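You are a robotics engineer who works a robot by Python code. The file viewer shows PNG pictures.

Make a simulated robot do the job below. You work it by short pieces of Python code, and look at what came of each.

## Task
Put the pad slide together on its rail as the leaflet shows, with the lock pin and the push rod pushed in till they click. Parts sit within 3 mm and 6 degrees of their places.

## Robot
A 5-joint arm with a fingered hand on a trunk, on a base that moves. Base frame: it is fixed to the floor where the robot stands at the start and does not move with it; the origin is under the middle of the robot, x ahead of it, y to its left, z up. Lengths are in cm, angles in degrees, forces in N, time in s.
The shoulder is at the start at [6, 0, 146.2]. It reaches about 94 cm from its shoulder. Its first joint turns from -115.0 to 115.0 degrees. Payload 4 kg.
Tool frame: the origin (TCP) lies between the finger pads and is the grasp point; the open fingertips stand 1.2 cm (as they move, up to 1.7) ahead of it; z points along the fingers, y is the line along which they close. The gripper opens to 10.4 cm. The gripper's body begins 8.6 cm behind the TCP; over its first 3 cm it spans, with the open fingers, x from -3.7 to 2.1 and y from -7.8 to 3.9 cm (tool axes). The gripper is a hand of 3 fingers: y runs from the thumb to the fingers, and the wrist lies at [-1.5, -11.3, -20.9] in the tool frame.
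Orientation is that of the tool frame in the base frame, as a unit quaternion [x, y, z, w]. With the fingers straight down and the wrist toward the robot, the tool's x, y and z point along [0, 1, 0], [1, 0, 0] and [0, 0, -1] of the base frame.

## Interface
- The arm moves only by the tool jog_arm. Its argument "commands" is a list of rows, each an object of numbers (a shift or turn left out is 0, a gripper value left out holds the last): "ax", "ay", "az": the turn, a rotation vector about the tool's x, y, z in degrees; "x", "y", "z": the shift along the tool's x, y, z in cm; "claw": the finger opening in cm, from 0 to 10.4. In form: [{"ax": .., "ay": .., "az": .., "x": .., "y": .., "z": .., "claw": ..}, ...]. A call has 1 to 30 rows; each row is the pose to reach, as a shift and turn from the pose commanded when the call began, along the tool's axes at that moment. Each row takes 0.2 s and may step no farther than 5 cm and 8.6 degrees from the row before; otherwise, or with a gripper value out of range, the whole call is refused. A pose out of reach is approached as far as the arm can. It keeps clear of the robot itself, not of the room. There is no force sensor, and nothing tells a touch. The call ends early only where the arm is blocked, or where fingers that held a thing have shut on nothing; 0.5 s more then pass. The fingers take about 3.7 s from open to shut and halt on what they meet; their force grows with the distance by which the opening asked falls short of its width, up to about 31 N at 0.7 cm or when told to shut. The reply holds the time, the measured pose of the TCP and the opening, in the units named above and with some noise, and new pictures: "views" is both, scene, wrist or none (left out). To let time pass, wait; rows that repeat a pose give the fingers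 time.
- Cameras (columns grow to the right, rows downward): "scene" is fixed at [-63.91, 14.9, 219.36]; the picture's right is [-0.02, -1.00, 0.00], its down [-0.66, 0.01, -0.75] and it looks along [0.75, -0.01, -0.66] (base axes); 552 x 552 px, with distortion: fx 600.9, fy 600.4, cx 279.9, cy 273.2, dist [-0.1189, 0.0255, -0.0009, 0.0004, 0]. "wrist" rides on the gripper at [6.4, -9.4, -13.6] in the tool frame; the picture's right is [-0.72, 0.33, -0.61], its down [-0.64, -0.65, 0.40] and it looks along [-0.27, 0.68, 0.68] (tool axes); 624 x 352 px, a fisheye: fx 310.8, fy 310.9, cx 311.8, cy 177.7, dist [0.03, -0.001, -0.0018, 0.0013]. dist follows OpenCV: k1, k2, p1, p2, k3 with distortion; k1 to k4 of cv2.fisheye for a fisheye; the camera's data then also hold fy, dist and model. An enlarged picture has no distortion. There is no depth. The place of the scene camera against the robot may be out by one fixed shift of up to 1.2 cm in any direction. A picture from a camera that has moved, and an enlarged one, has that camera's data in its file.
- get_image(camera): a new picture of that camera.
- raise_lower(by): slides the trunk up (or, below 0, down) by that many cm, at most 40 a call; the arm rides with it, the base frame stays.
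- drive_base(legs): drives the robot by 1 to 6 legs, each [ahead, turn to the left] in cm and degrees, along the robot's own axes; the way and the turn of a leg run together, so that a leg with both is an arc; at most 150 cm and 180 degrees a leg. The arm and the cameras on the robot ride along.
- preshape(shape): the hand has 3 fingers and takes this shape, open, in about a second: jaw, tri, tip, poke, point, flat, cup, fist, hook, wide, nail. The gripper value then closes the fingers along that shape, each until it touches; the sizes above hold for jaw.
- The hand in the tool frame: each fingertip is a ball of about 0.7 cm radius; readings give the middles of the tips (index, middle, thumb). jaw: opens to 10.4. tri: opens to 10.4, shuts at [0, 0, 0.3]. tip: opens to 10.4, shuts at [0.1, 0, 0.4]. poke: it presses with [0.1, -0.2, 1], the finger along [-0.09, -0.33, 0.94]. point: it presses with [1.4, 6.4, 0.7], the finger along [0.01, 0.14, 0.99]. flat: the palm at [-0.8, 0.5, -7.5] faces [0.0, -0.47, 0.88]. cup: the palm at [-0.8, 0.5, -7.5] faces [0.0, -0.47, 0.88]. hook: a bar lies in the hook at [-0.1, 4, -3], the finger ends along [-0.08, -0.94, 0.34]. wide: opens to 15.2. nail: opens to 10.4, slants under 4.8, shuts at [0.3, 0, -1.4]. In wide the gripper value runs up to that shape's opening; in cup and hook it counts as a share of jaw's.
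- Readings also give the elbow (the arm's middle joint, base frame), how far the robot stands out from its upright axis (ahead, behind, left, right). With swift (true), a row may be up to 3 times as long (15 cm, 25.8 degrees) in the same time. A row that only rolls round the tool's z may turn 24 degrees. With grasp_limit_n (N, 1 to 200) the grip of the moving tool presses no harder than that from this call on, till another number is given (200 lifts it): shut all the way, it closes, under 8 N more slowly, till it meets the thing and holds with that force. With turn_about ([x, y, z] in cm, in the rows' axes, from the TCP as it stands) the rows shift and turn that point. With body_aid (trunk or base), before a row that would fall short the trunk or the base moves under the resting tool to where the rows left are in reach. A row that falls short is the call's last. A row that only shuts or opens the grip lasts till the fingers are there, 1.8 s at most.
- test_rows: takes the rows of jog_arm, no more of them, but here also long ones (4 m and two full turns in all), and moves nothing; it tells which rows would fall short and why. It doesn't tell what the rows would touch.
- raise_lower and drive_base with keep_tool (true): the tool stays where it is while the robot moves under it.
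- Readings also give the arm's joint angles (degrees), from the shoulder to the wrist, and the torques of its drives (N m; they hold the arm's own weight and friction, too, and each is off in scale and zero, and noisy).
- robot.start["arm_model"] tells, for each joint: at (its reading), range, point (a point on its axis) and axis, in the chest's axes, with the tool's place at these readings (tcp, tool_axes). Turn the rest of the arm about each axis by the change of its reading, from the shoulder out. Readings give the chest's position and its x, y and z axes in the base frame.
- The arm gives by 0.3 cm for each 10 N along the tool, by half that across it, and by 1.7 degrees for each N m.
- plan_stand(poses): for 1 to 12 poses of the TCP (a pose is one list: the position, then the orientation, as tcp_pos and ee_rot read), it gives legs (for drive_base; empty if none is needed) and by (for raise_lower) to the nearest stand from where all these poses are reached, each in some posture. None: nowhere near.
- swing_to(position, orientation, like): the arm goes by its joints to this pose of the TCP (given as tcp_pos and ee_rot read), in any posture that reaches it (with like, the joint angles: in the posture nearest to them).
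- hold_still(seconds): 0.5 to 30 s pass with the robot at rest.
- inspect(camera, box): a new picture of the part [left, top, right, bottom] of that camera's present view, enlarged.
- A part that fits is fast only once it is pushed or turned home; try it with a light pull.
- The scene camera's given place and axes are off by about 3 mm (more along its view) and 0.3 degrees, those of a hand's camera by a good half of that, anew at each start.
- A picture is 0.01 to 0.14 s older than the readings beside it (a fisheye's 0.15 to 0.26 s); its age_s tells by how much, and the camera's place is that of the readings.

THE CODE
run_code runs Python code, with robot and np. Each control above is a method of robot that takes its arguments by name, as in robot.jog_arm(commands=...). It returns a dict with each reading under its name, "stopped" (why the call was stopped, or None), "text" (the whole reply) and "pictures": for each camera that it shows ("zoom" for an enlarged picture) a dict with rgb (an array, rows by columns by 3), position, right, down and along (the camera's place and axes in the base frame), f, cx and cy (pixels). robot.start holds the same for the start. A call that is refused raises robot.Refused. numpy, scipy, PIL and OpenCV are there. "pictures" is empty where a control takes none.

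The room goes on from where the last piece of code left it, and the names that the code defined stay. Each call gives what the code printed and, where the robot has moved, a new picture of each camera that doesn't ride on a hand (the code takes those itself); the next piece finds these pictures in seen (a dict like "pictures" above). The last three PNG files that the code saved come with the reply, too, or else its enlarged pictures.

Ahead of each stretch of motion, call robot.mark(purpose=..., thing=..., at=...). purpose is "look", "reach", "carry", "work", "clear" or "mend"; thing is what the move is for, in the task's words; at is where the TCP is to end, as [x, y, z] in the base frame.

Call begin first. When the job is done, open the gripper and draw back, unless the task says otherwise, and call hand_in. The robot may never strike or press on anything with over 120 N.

Request:
begin()

```text
The code runs in /workdir/runs/start0.
time: 0.0
tcp_pos: [27.98, 18.2, 102.04]
ee_rot: [0.452, 0.859, 0.223, 0.09]
opening: 10.36
shape: jaw
fingertips: [[0.55, 5.77, 0.28], [-1.11, 6.01, 0.37], [-0.01, -5.9, 0.16]]
joint angles: [-36.2, 92.9, 0.0, 137.4, 0.0, -115.2, 2.8]
joint torques: [0.05, -12.43, -0.31, 3.87, 0.08, -0.92, 0.01]
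elbow: [33.29, 19.92, 140.81]
trunk travel left (down, up): [-97.5, 1.5]
robot x, y, heading: [0.23, 0.11, -0.1]
stands out: [41.6, 28.6, 32.6, 32.6]
chest position: [0.11, -0.05, 146.21]
chest axes: [[1.0, 0.0, 0.0], [0.0, 1.0, -0.0002], [0.0, 0.0002, 1.0]]
at 0 s; pictures: scene
```

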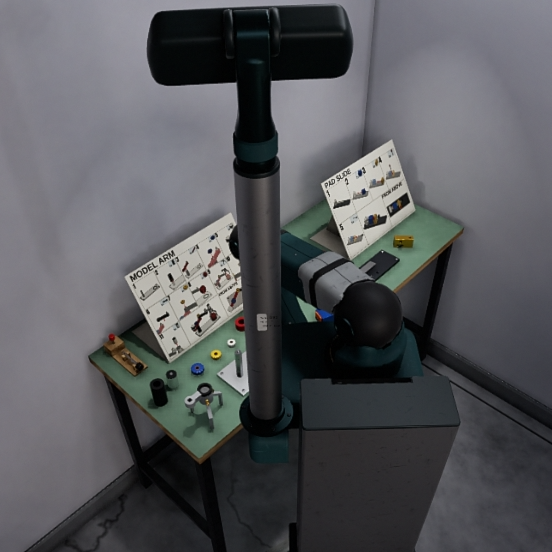

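```python
import json
from PIL import Image
print(robot.start.keys())
print(robot.start['text'])
print(robot.start['arm_model'])
r=robot.inspect(camera='scene',box=[310,130,430,260])
Image.fromarray(r['pictures']['zoom']['rgb']).save('a.png')
print({k:v for k,v in r['pictures']['zoom'].items() if k!='rgb'}, r['pictures']['zoom']['rgb'].shape)
r=robot.inspect(camera='scene',box=[280,180,480,380])
Image.fromarray(r['pictures']['zoom']['rgb']).save('b.png')
r=robot.get_image(camera='wrist')
Image.fromarray(r['pictures']['wrist']['rgb']).save('c.png')
print({k:v for k,v in r['pictures']['wrist'].items() if k!='rgb'})
```

```text
dict_keys(['stopped', 'text', 'time', 'tcp_pos', 'ee_rot', 'opening', 'shape', 'fingertips', 'joint angles', 'joint torques', 'elbow', 'trunk travel left (down, up)', 'robot x, y, heading', 'stands out', 'chest position', 'chest axes', 'pictures', 'arm_model'])
time: 0.0
tcp_pos: [27.98, 18.2, 102.04]
ee_rot: [0.452, 0.859, 0.223, 0.09]
opening: 10.36
shape: jaw
fingertips: [[0.55, 5.77, 0.28], [-1.11, 6.01, 0.37], [-0.01, -5.9, 0.16]]
joint angles: [-36.2, 92.9, 0.0, 137.4, 0.0, -115.2, 2.8]
joint torques: [0.05, -12.43, -0.31, 3.87, 0.08, -0.92, 0.01]
elbow: [33.29, 19.92, 140.81]
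trunk travel left (down, up): [-97.5, 1.5]
robot x, y, heading: [0.23, 0.11, -0.1]
stands out: [41.6, 28.6, 32.6, 32.6]
chest position: [0.11, -0.05, 146.21]
chest axes: [[1.0, 0.0, 0.0], [0.0, 1.0, -0.0002], [0.0, 0.0002, 1.0]]
{'at': [-36.24, 92.93, 0.0, 137.45, 0.0, -115.17, 2.8], 'range': [[-112.0, 112.0], [-18.0, 155.0], [0.0, 0.0], [2.0, 147.0], [0.0, 0.0], [-115.0, 115.0], [-172.0, 172.0]], 'point': [[6.0, -0.02, -9.99], [6.0, -0.02, 0.01], [14.2, 5.99, -0.51], [33.18, 19.9, -5.46], [28.05, 16.14, -15.57], [13.07, 5.16, -30.95], [18.18, 8.91, -33.93]], 'axis': [[0.0, 0.0002, -1.0], [-0.5911, 0.8066, 0.0001], [0.0, 0.0, 0.0], [-0.5911, 0.8066, 0.0001], [0.0, 0.0, 0.0], [-0.5911, 0.8066, 0.0001], [0.7297, 0.5349, -0.4259]], 'slides': [False, False, False, False, False, False, False], 'tcp': [28.07, 18.24, -44.1], 'tool_axes': [[-0.5737, 0.8179, 0.0443], [0.7363, 0.4912, 0.4654], [0.3589, 0.2996, -0.884]]}
{'position': array([-63.91,  14.9 , 219.36]), 'right': array([-0.0151, -0.9999,  0.    ]), 'down': array([-0.6642,  0.01  , -0.7475]), 'along': array([ 0.7474, -0.0113, -0.6643]), 'f': 2511.4, 'cx': -104.9, 'cy': 607.0, 'age_s': 0.049} (552, 552, 3)
{'position': array([ 12.71,  14.85, 109.97]), 'right': array([ 0.4327, -0.6117,  0.6623]), 'down': array([ 0.0331, -0.7233, -0.6897]), 'along': array([ 0.9009,  0.3204, -0.2928]), 'f': 310.8, 'cx': 311.8, 'cy': 177.7, 'fy': 310.9, 'dist': array([ 0.03  , -0.001 , -0.0018,  0.0013]), 'model': 'fisheye', 'age_s': 0.226}
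at 0 s; pictures: a.png, b.png, c.png
```

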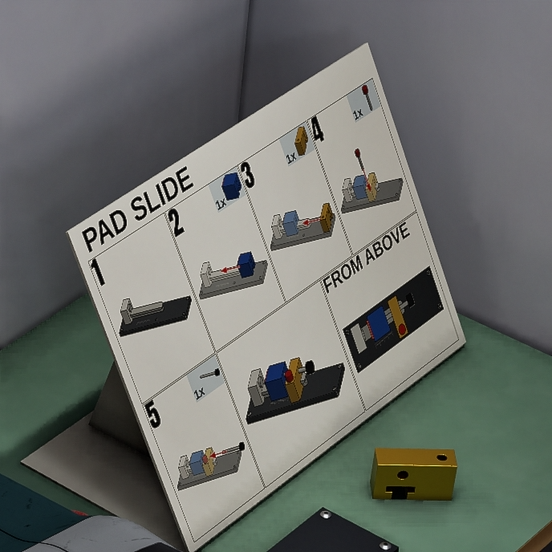

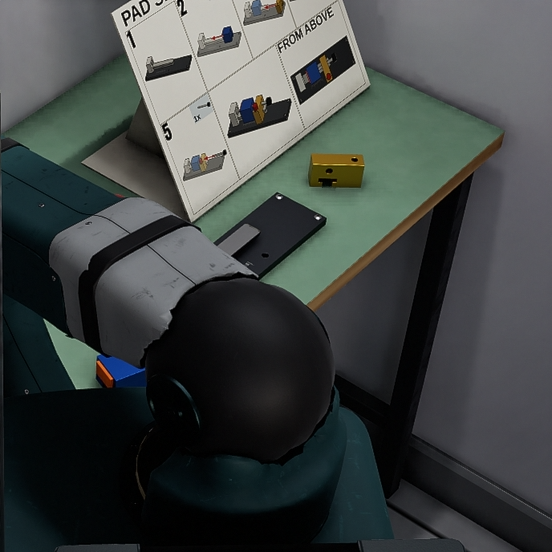

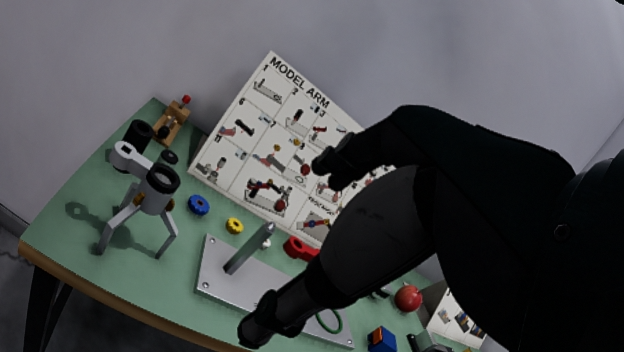

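```python
def zoom(cam,box,name=None):
    r=robot.inspect(camera=cam,box=box)
    p=r['pictures']['zoom']
    if name: Image.fromarray(p['rgb']).save(name)
    return p
import cv2
def up(p,name,k=2):
    Image.fromarray(cv2.resize(p['rgb'],None,fx=k,fy=k,interpolation=cv2.INTER_CUBIC)).save(name)
p1=zoom('scene',[325,165,385,225]);up(p1,'a.png')
p2=zoom('scene',[360,140,420,200]);up(p2,'b.png')
p3=zoom('scene',[340,185,415,260]);up(p3,'c.png')
```

```text
at 0 s; pictures: a.png, b.png, c.png
```

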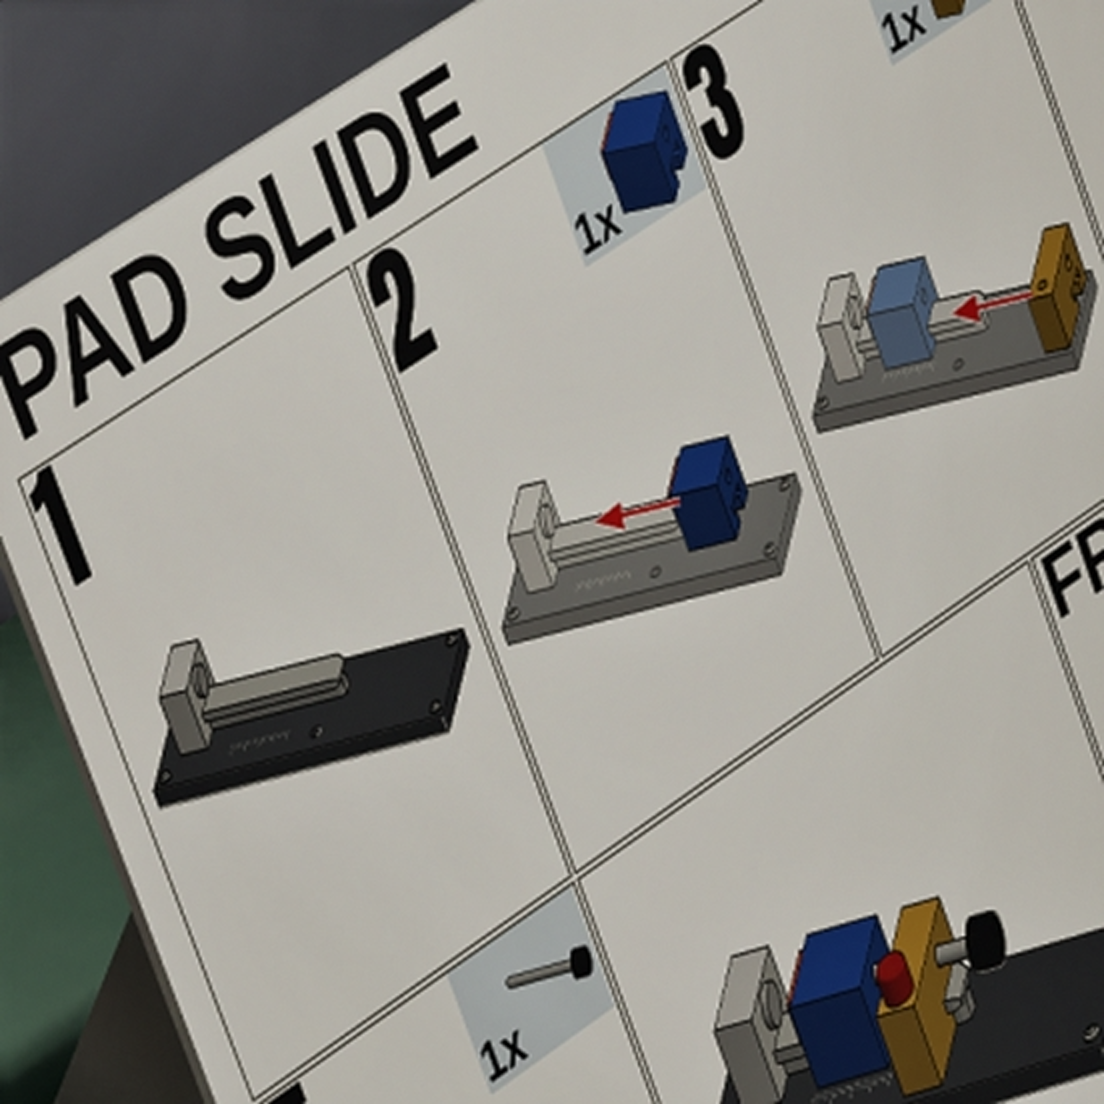

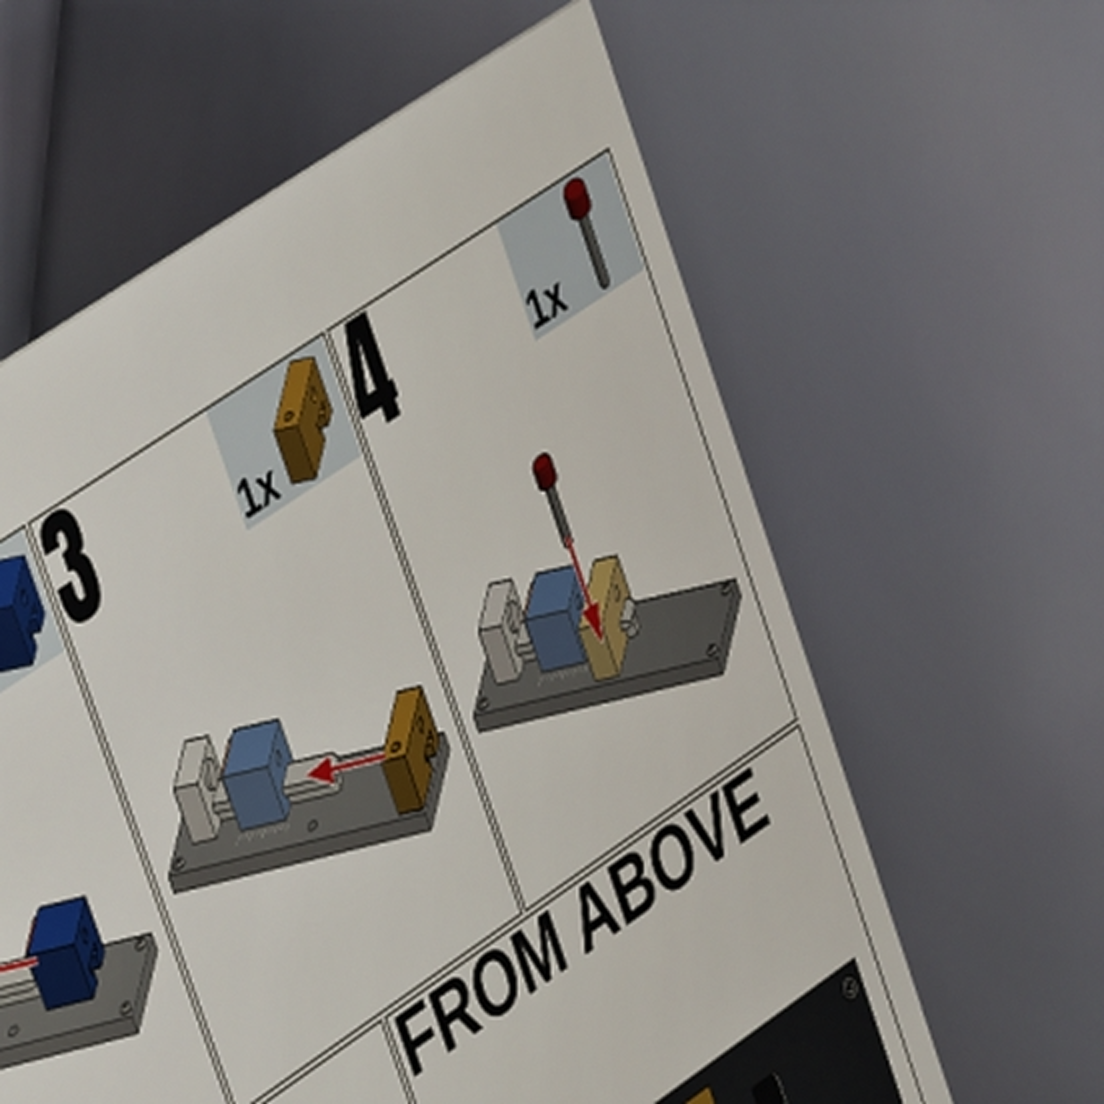

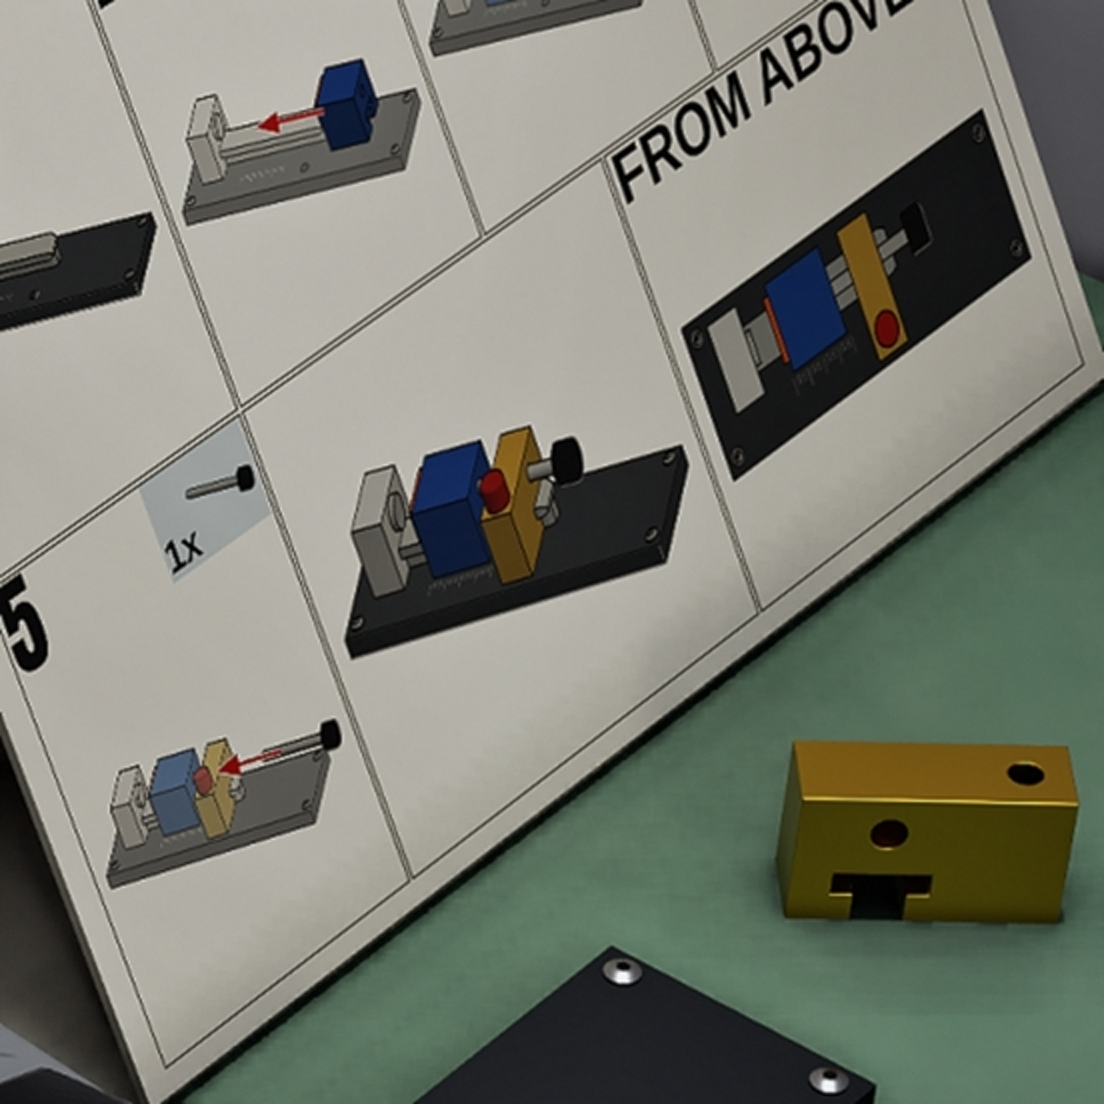

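```python
p1=zoom('scene',[275,270,355,350]);up(p1,'a.png')
p2=zoom('wrist',[340,252,520,352]);up(p2,'b.png')
p3=zoom('scene',[80,270,280,470]);up(p3,'c.png')
print({k:v for k,v in p2.items() if k!='rgb'})
```

```text
{'position': array([ 12.71,  14.85, 109.97]), 'right': array([ 0.4327, -0.6117,  0.6623]), 'down': array([ 0.0331, -0.7233, -0.6897]), 'along': array([ 0.9009,  0.3204, -0.2928]), 'f': 790.0, 'cx': -73.2, 'cy': -76.2, 'age_s': 0.226}
at 0 s; pictures: a.png, b.png, c.png
```

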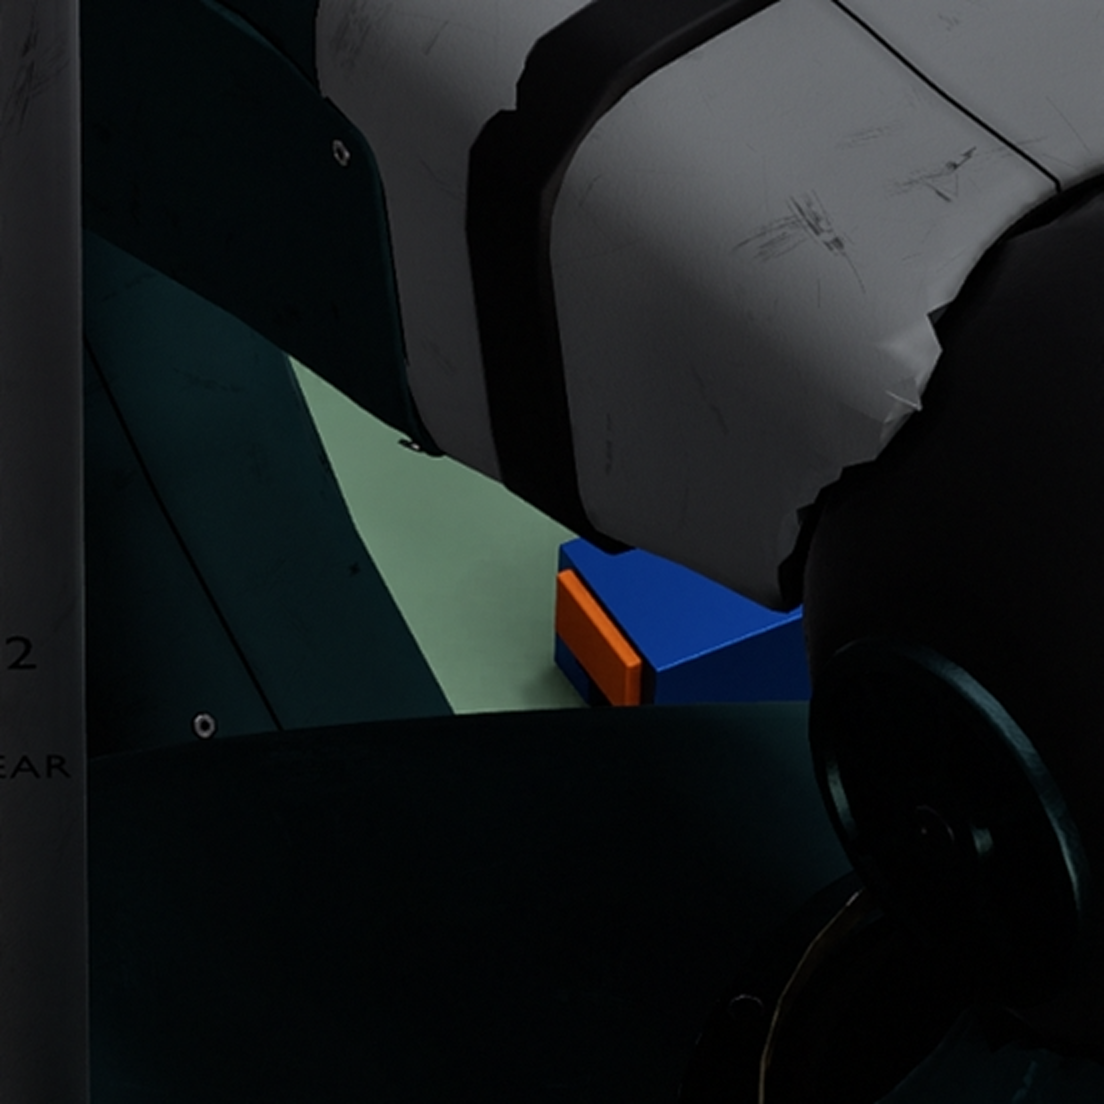

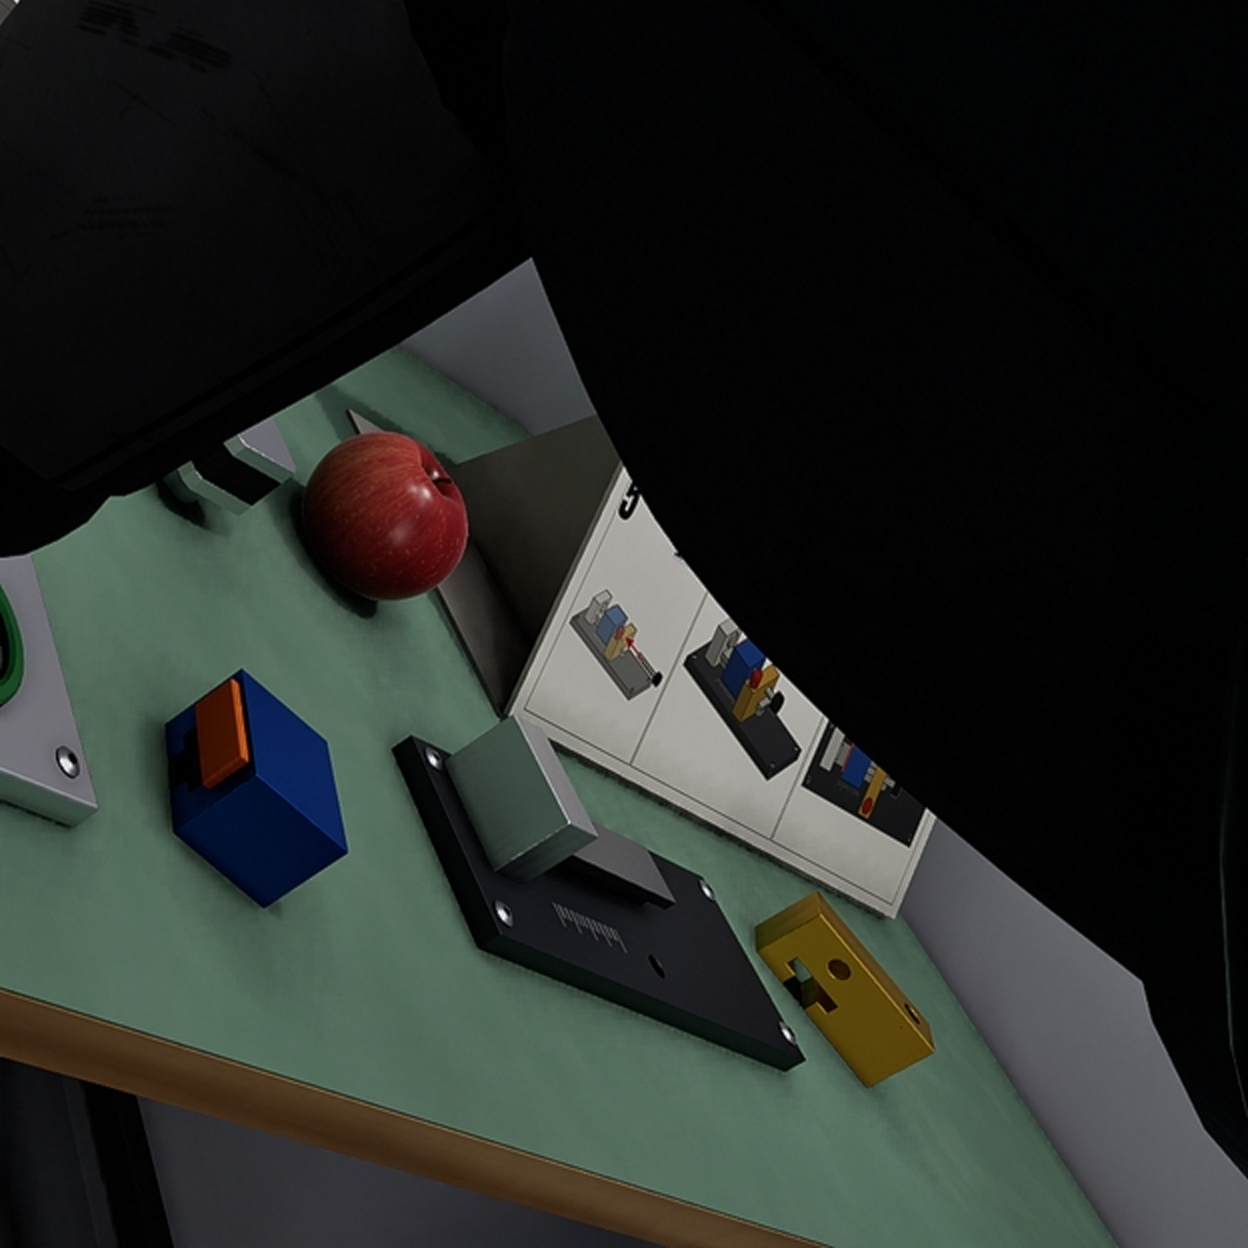

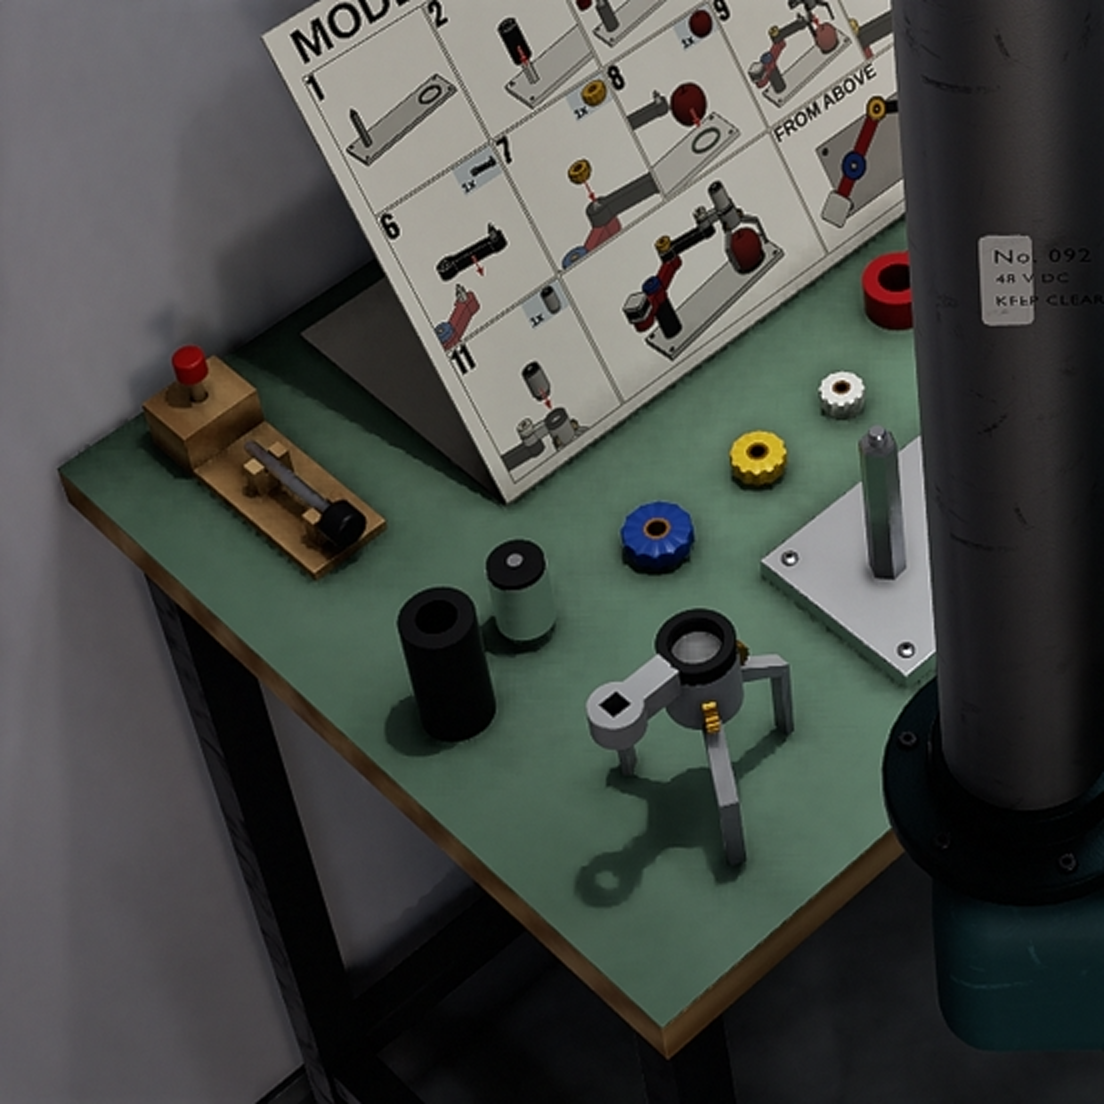

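```python
from scipy.spatial.transform import Rotation as Rot
np.set_printoptions(precision=2,suppress=True,linewidth=150)
def ray(p,u,v):
    if 'dist' in p and p.get('dist') is not None:
        K=np.array([[p['f'],0,p['cx']],[0,p.get('fy',p['f']),p['cy']],[0,0,1]],float)
        pt=np.array([[[u,v]]],float)
        if p.get('model')=='fisheye': x,y=cv2.fisheye.undistortPoints(pt,K,np.array(p['dist'],float))[0,0]
        else: x,y=cv2.undistortPoints(pt,K,np.array(p['dist'],float))[0,0]
    else:
        x=(u-p['cx'])/p['f']; y=(v-p['cy'])/p['f']
    d=np.array(p['right'])*x+np.array(p['down'])*y+np.array(p['along'])
    return np.array(p['position'],float),d/np.linalg.norm(d)
def proj(p,P):
    P=np.atleast_2d(np.array(P,float))-p['position']
    c=np.stack([P@p['right'],P@p['down'],P@p['along']],1)
    if 'dist' in p and p.get('dist') is not None:
        K=np.array([[p['f'],0,p['cx']],[0,p.get('fy',p['f']),p['cy']],[0,0,1]],float)
        if p.get('model')=='fisheye':
            return cv2.fisheye.projectPoints(c[None],np.zeros(3),np.zeros(3),K,np.array(p['dist'],float))[0][0]
        return cv2.projectPoints(c,np.zeros(3),np.zeros(3),K,np.array(p['dist'],float))[0][:,0]
    return np.stack([c[:,0]/c[:,2]*p['f']+p['cx'],c[:,1]/c[:,2]*p['f']+p['cy']],1)
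def onz(p,u,v,z):
    o,d=ray(p,u,v); return o+d*(z-o[2])/d[2]
def tri(*obs):
    A=np.zeros((3,3));b=np.zeros(3);rs=[ray(*o) for o in obs]
    for o,d in rs:
        M=np.eye(3)-np.outer(d,d);A+=M;b+=M@o
    X=np.linalg.solve(A,b)
    return X,np.array([np.linalg.norm(np.cross(X-o,d)) for o,d in rs])
def h(u,v,k=2): return ((u+.5)/k-.5,(v+.5)/k-.5)
W0=p2; SL=p3
S1=zoom('scene',[350,215,430,295]);up(S1,'a.png')
W1=zoom('wrist',[395,322,495,352]);up(W1,'b.png')
S2=zoom('scene',[85,315,165,395]);up(S2,'c.png')
S0=robot.start['pictures']['scene']
print({k:v for k,v in S0.items() if k!='rgb'})
print({k:v for k,v in W1.items() if k!='rgb'})
```

```text
{'position': array([-63.91,  14.9 , 219.36]), 'right': array([-0.02, -1.  ,  0.  ]), 'down': array([-0.66,  0.01, -0.75]), 'along': array([ 0.75, -0.01, -0.66]), 'f': 600.9, 'cx': 279.9, 'cy': 273.2, 'fy': 600.4, 'dist': array([-0.12,  0.03, -0.  ,  0.  ,  0.  ]), 'model': 'radial', 'age_s': 0.049}
{'position': array([ 12.71,  14.85, 109.97]), 'right': array([ 0.43, -0.61,  0.66]), 'down': array([ 0.03, -0.72, -0.69]), 'along': array([ 0.9 ,  0.32, -0.29]), 'f': 1385.6, 'cx': -406.9, 'cy': -531.0, 'age_s': 0.226}
at 0 s; pictures: a.png, b.png, c.png
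```

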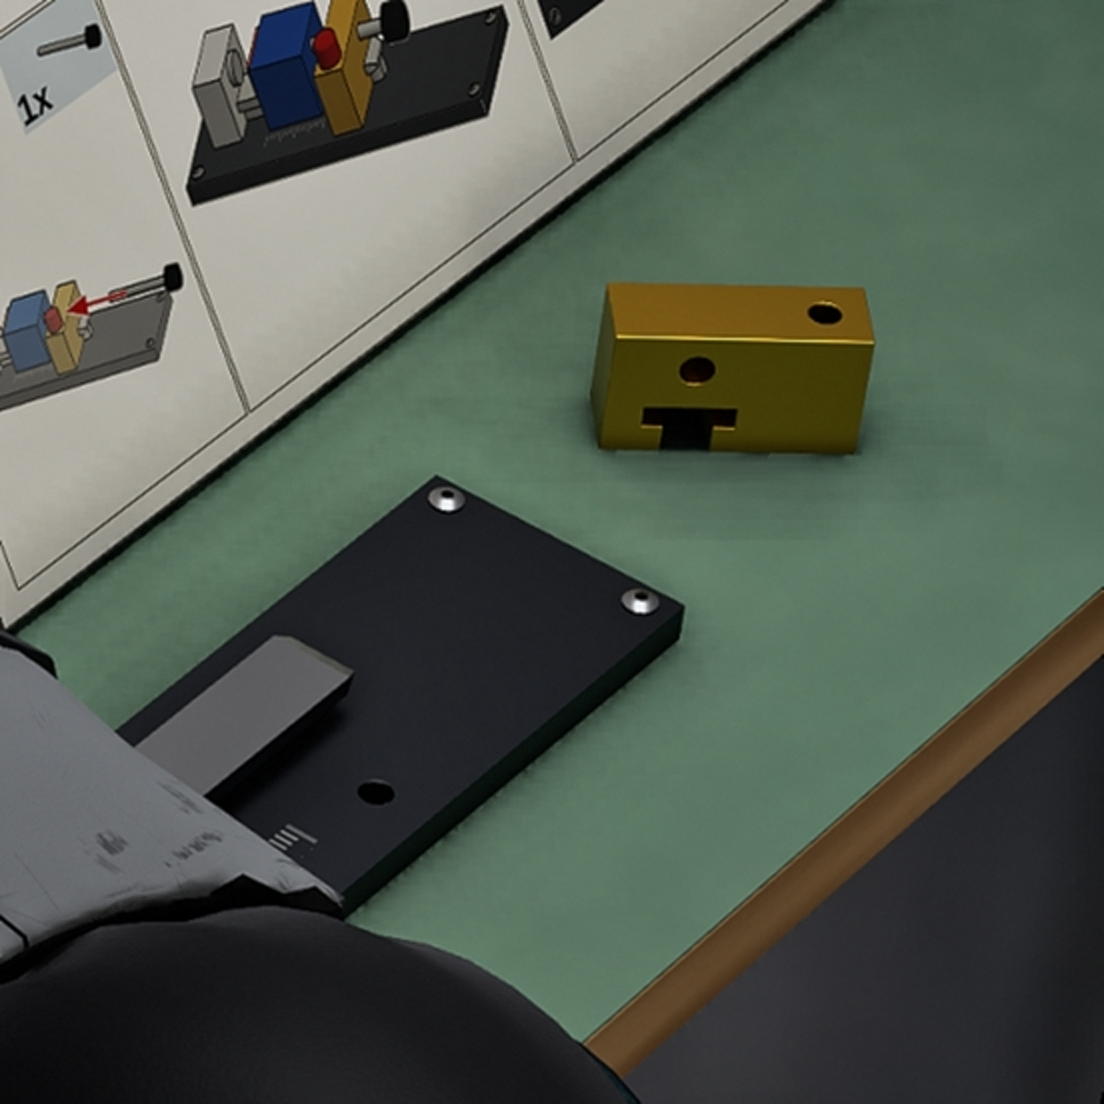

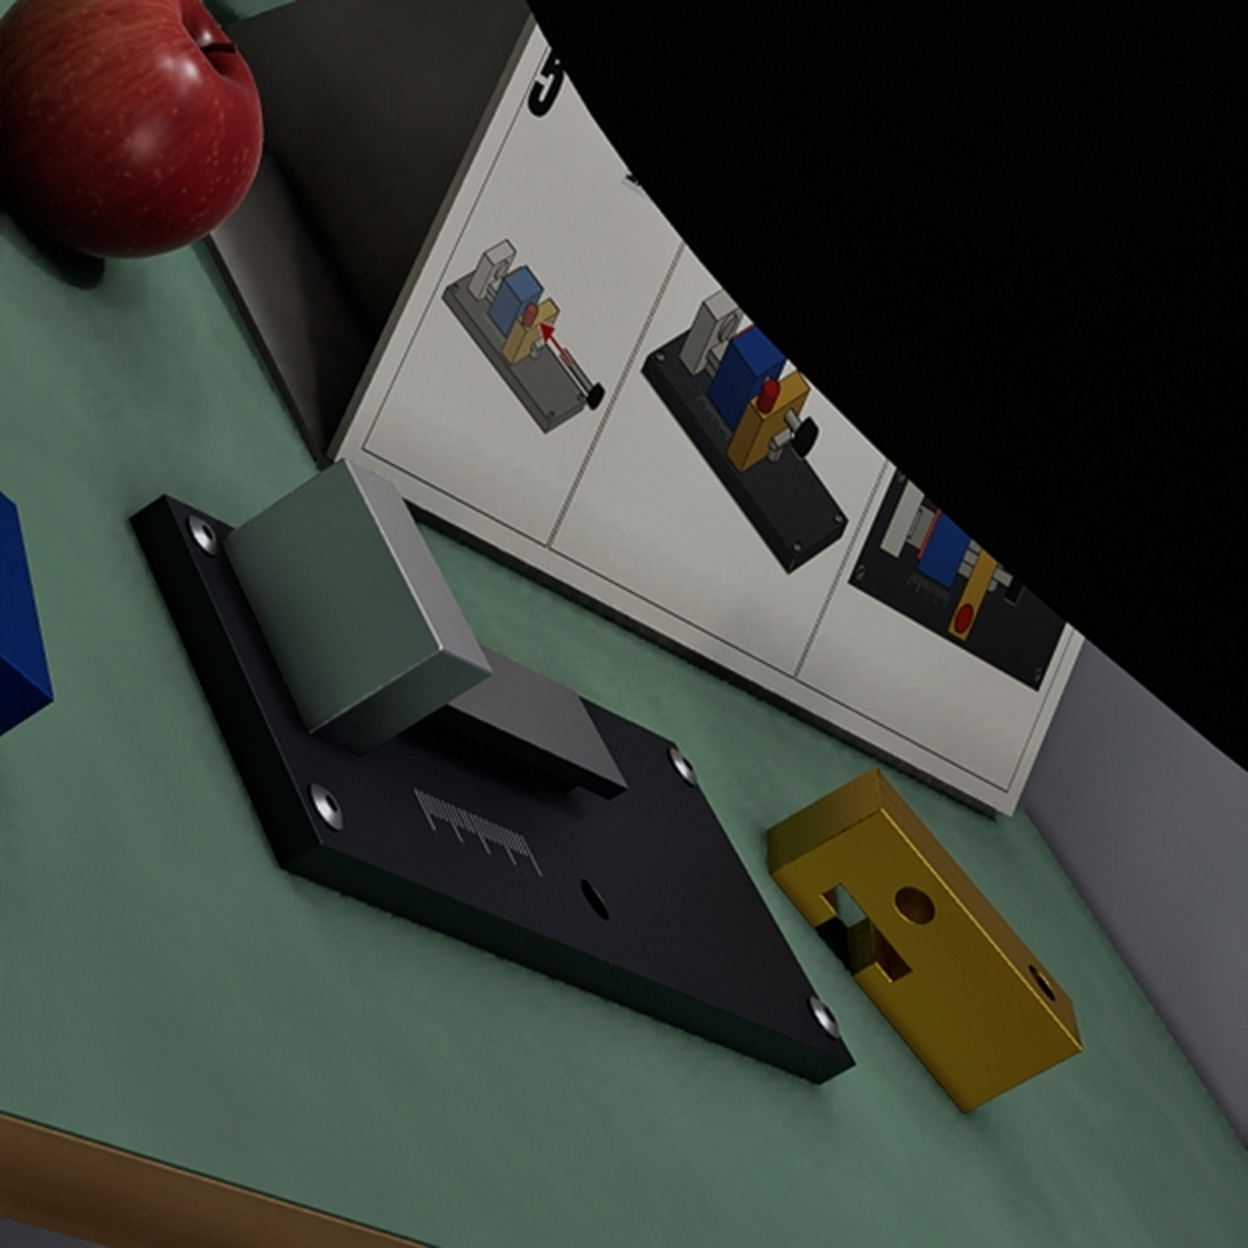

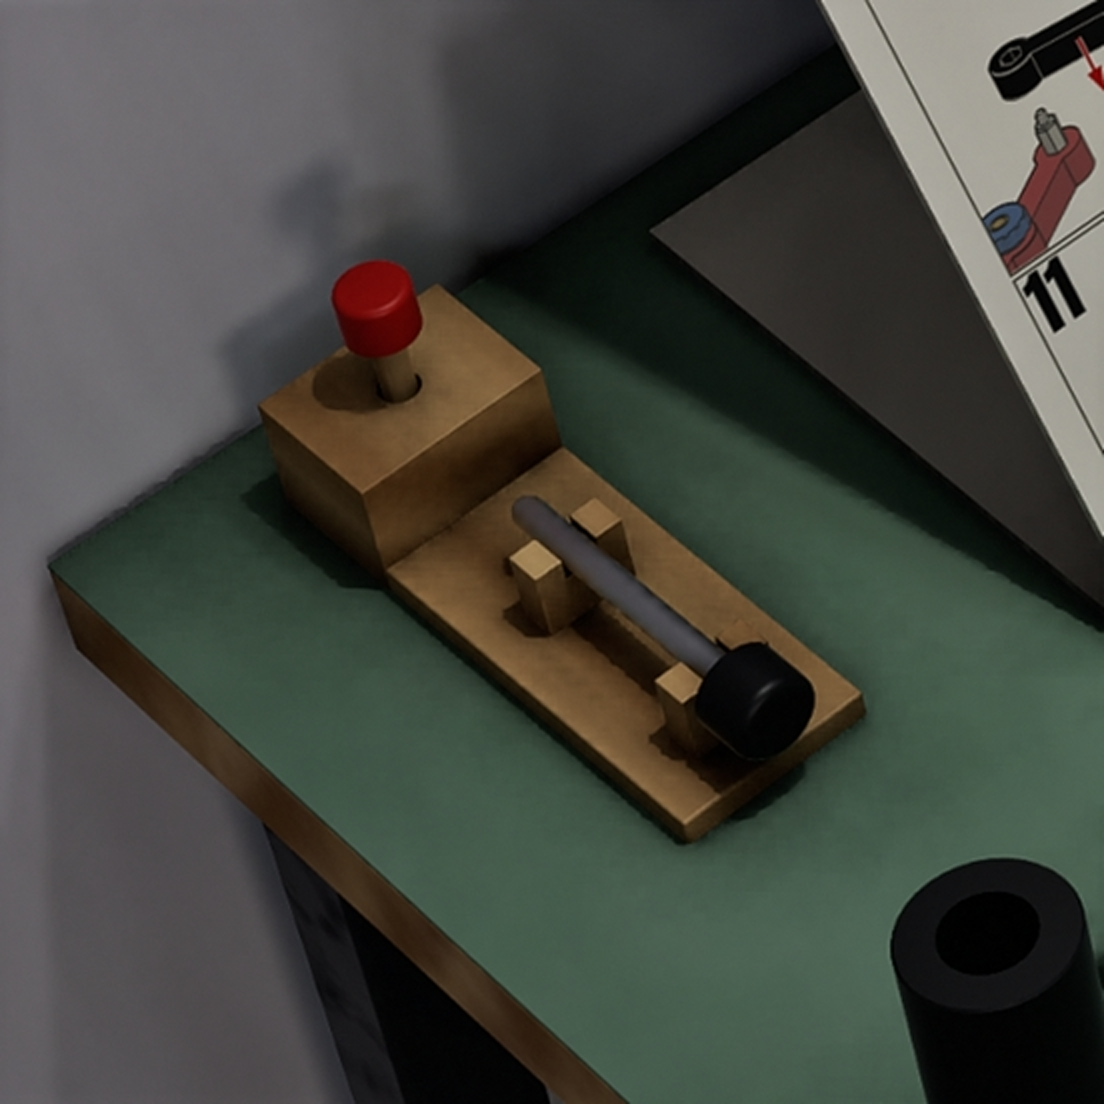

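```python
for n,a,b in [('screwBR',(447,494),(686,765)),('screwFR',(641,596),(829,1017)),('hole',(376,792),(595,899)),('cornerFR',(685,606),(855,1063)),
 ('Ytl',(615,337),(883,808)),('Ytr',(875,342),(1082,1049)),('Ybr',(856,453),(967,1112)),('Ybl',(601,447),(772,875)),('Ytlb',(608,283),(877,769)),('Yhole',(697,370),(914,905)),('Yph',(825,313),(1043,982))]:
    print(n,*tri((S1,*h(*a)),(W1,*h(*b))))
W2=zoom('wrist',[135,85,215,155]);up(W2,'a.png')
W3=zoom('wrist',[355,315,415,352]);up(W3,'b.png')
S=robot.get_image(camera='scene')['pictures']['scene'];up(S,'c.png')
```

```text
screwBR [107.62 -25.53  77.87] [0.39 0.39]
screwFR [103.24 -30.22  77.84] [0.29 0.29]
hole [ 95.9  -22.05  77.48] [0.38 0.38]
cornerFR [103.16 -31.4   77.57] [0.33 0.33]
Ytl [110.87 -30.3   80.67] [0.36 0.36]
Ytr [110.65 -37.46  80.56] [0.29 0.29]
Ybr [110.75 -37.54  76.58] [0.3 0.3]
Ybl [111.24 -30.51  76.5 ] [0.36 0.36]
Ytlb [113.33 -30.5   80.61] [0.36 0.36]
Yhole [110.97 -32.75  79.41] [0.34 0.34]
Yph [111.86 -36.28  80.63] [0.31 0.31]
at 0 s; pictures: a.png, b.png, c.png
```

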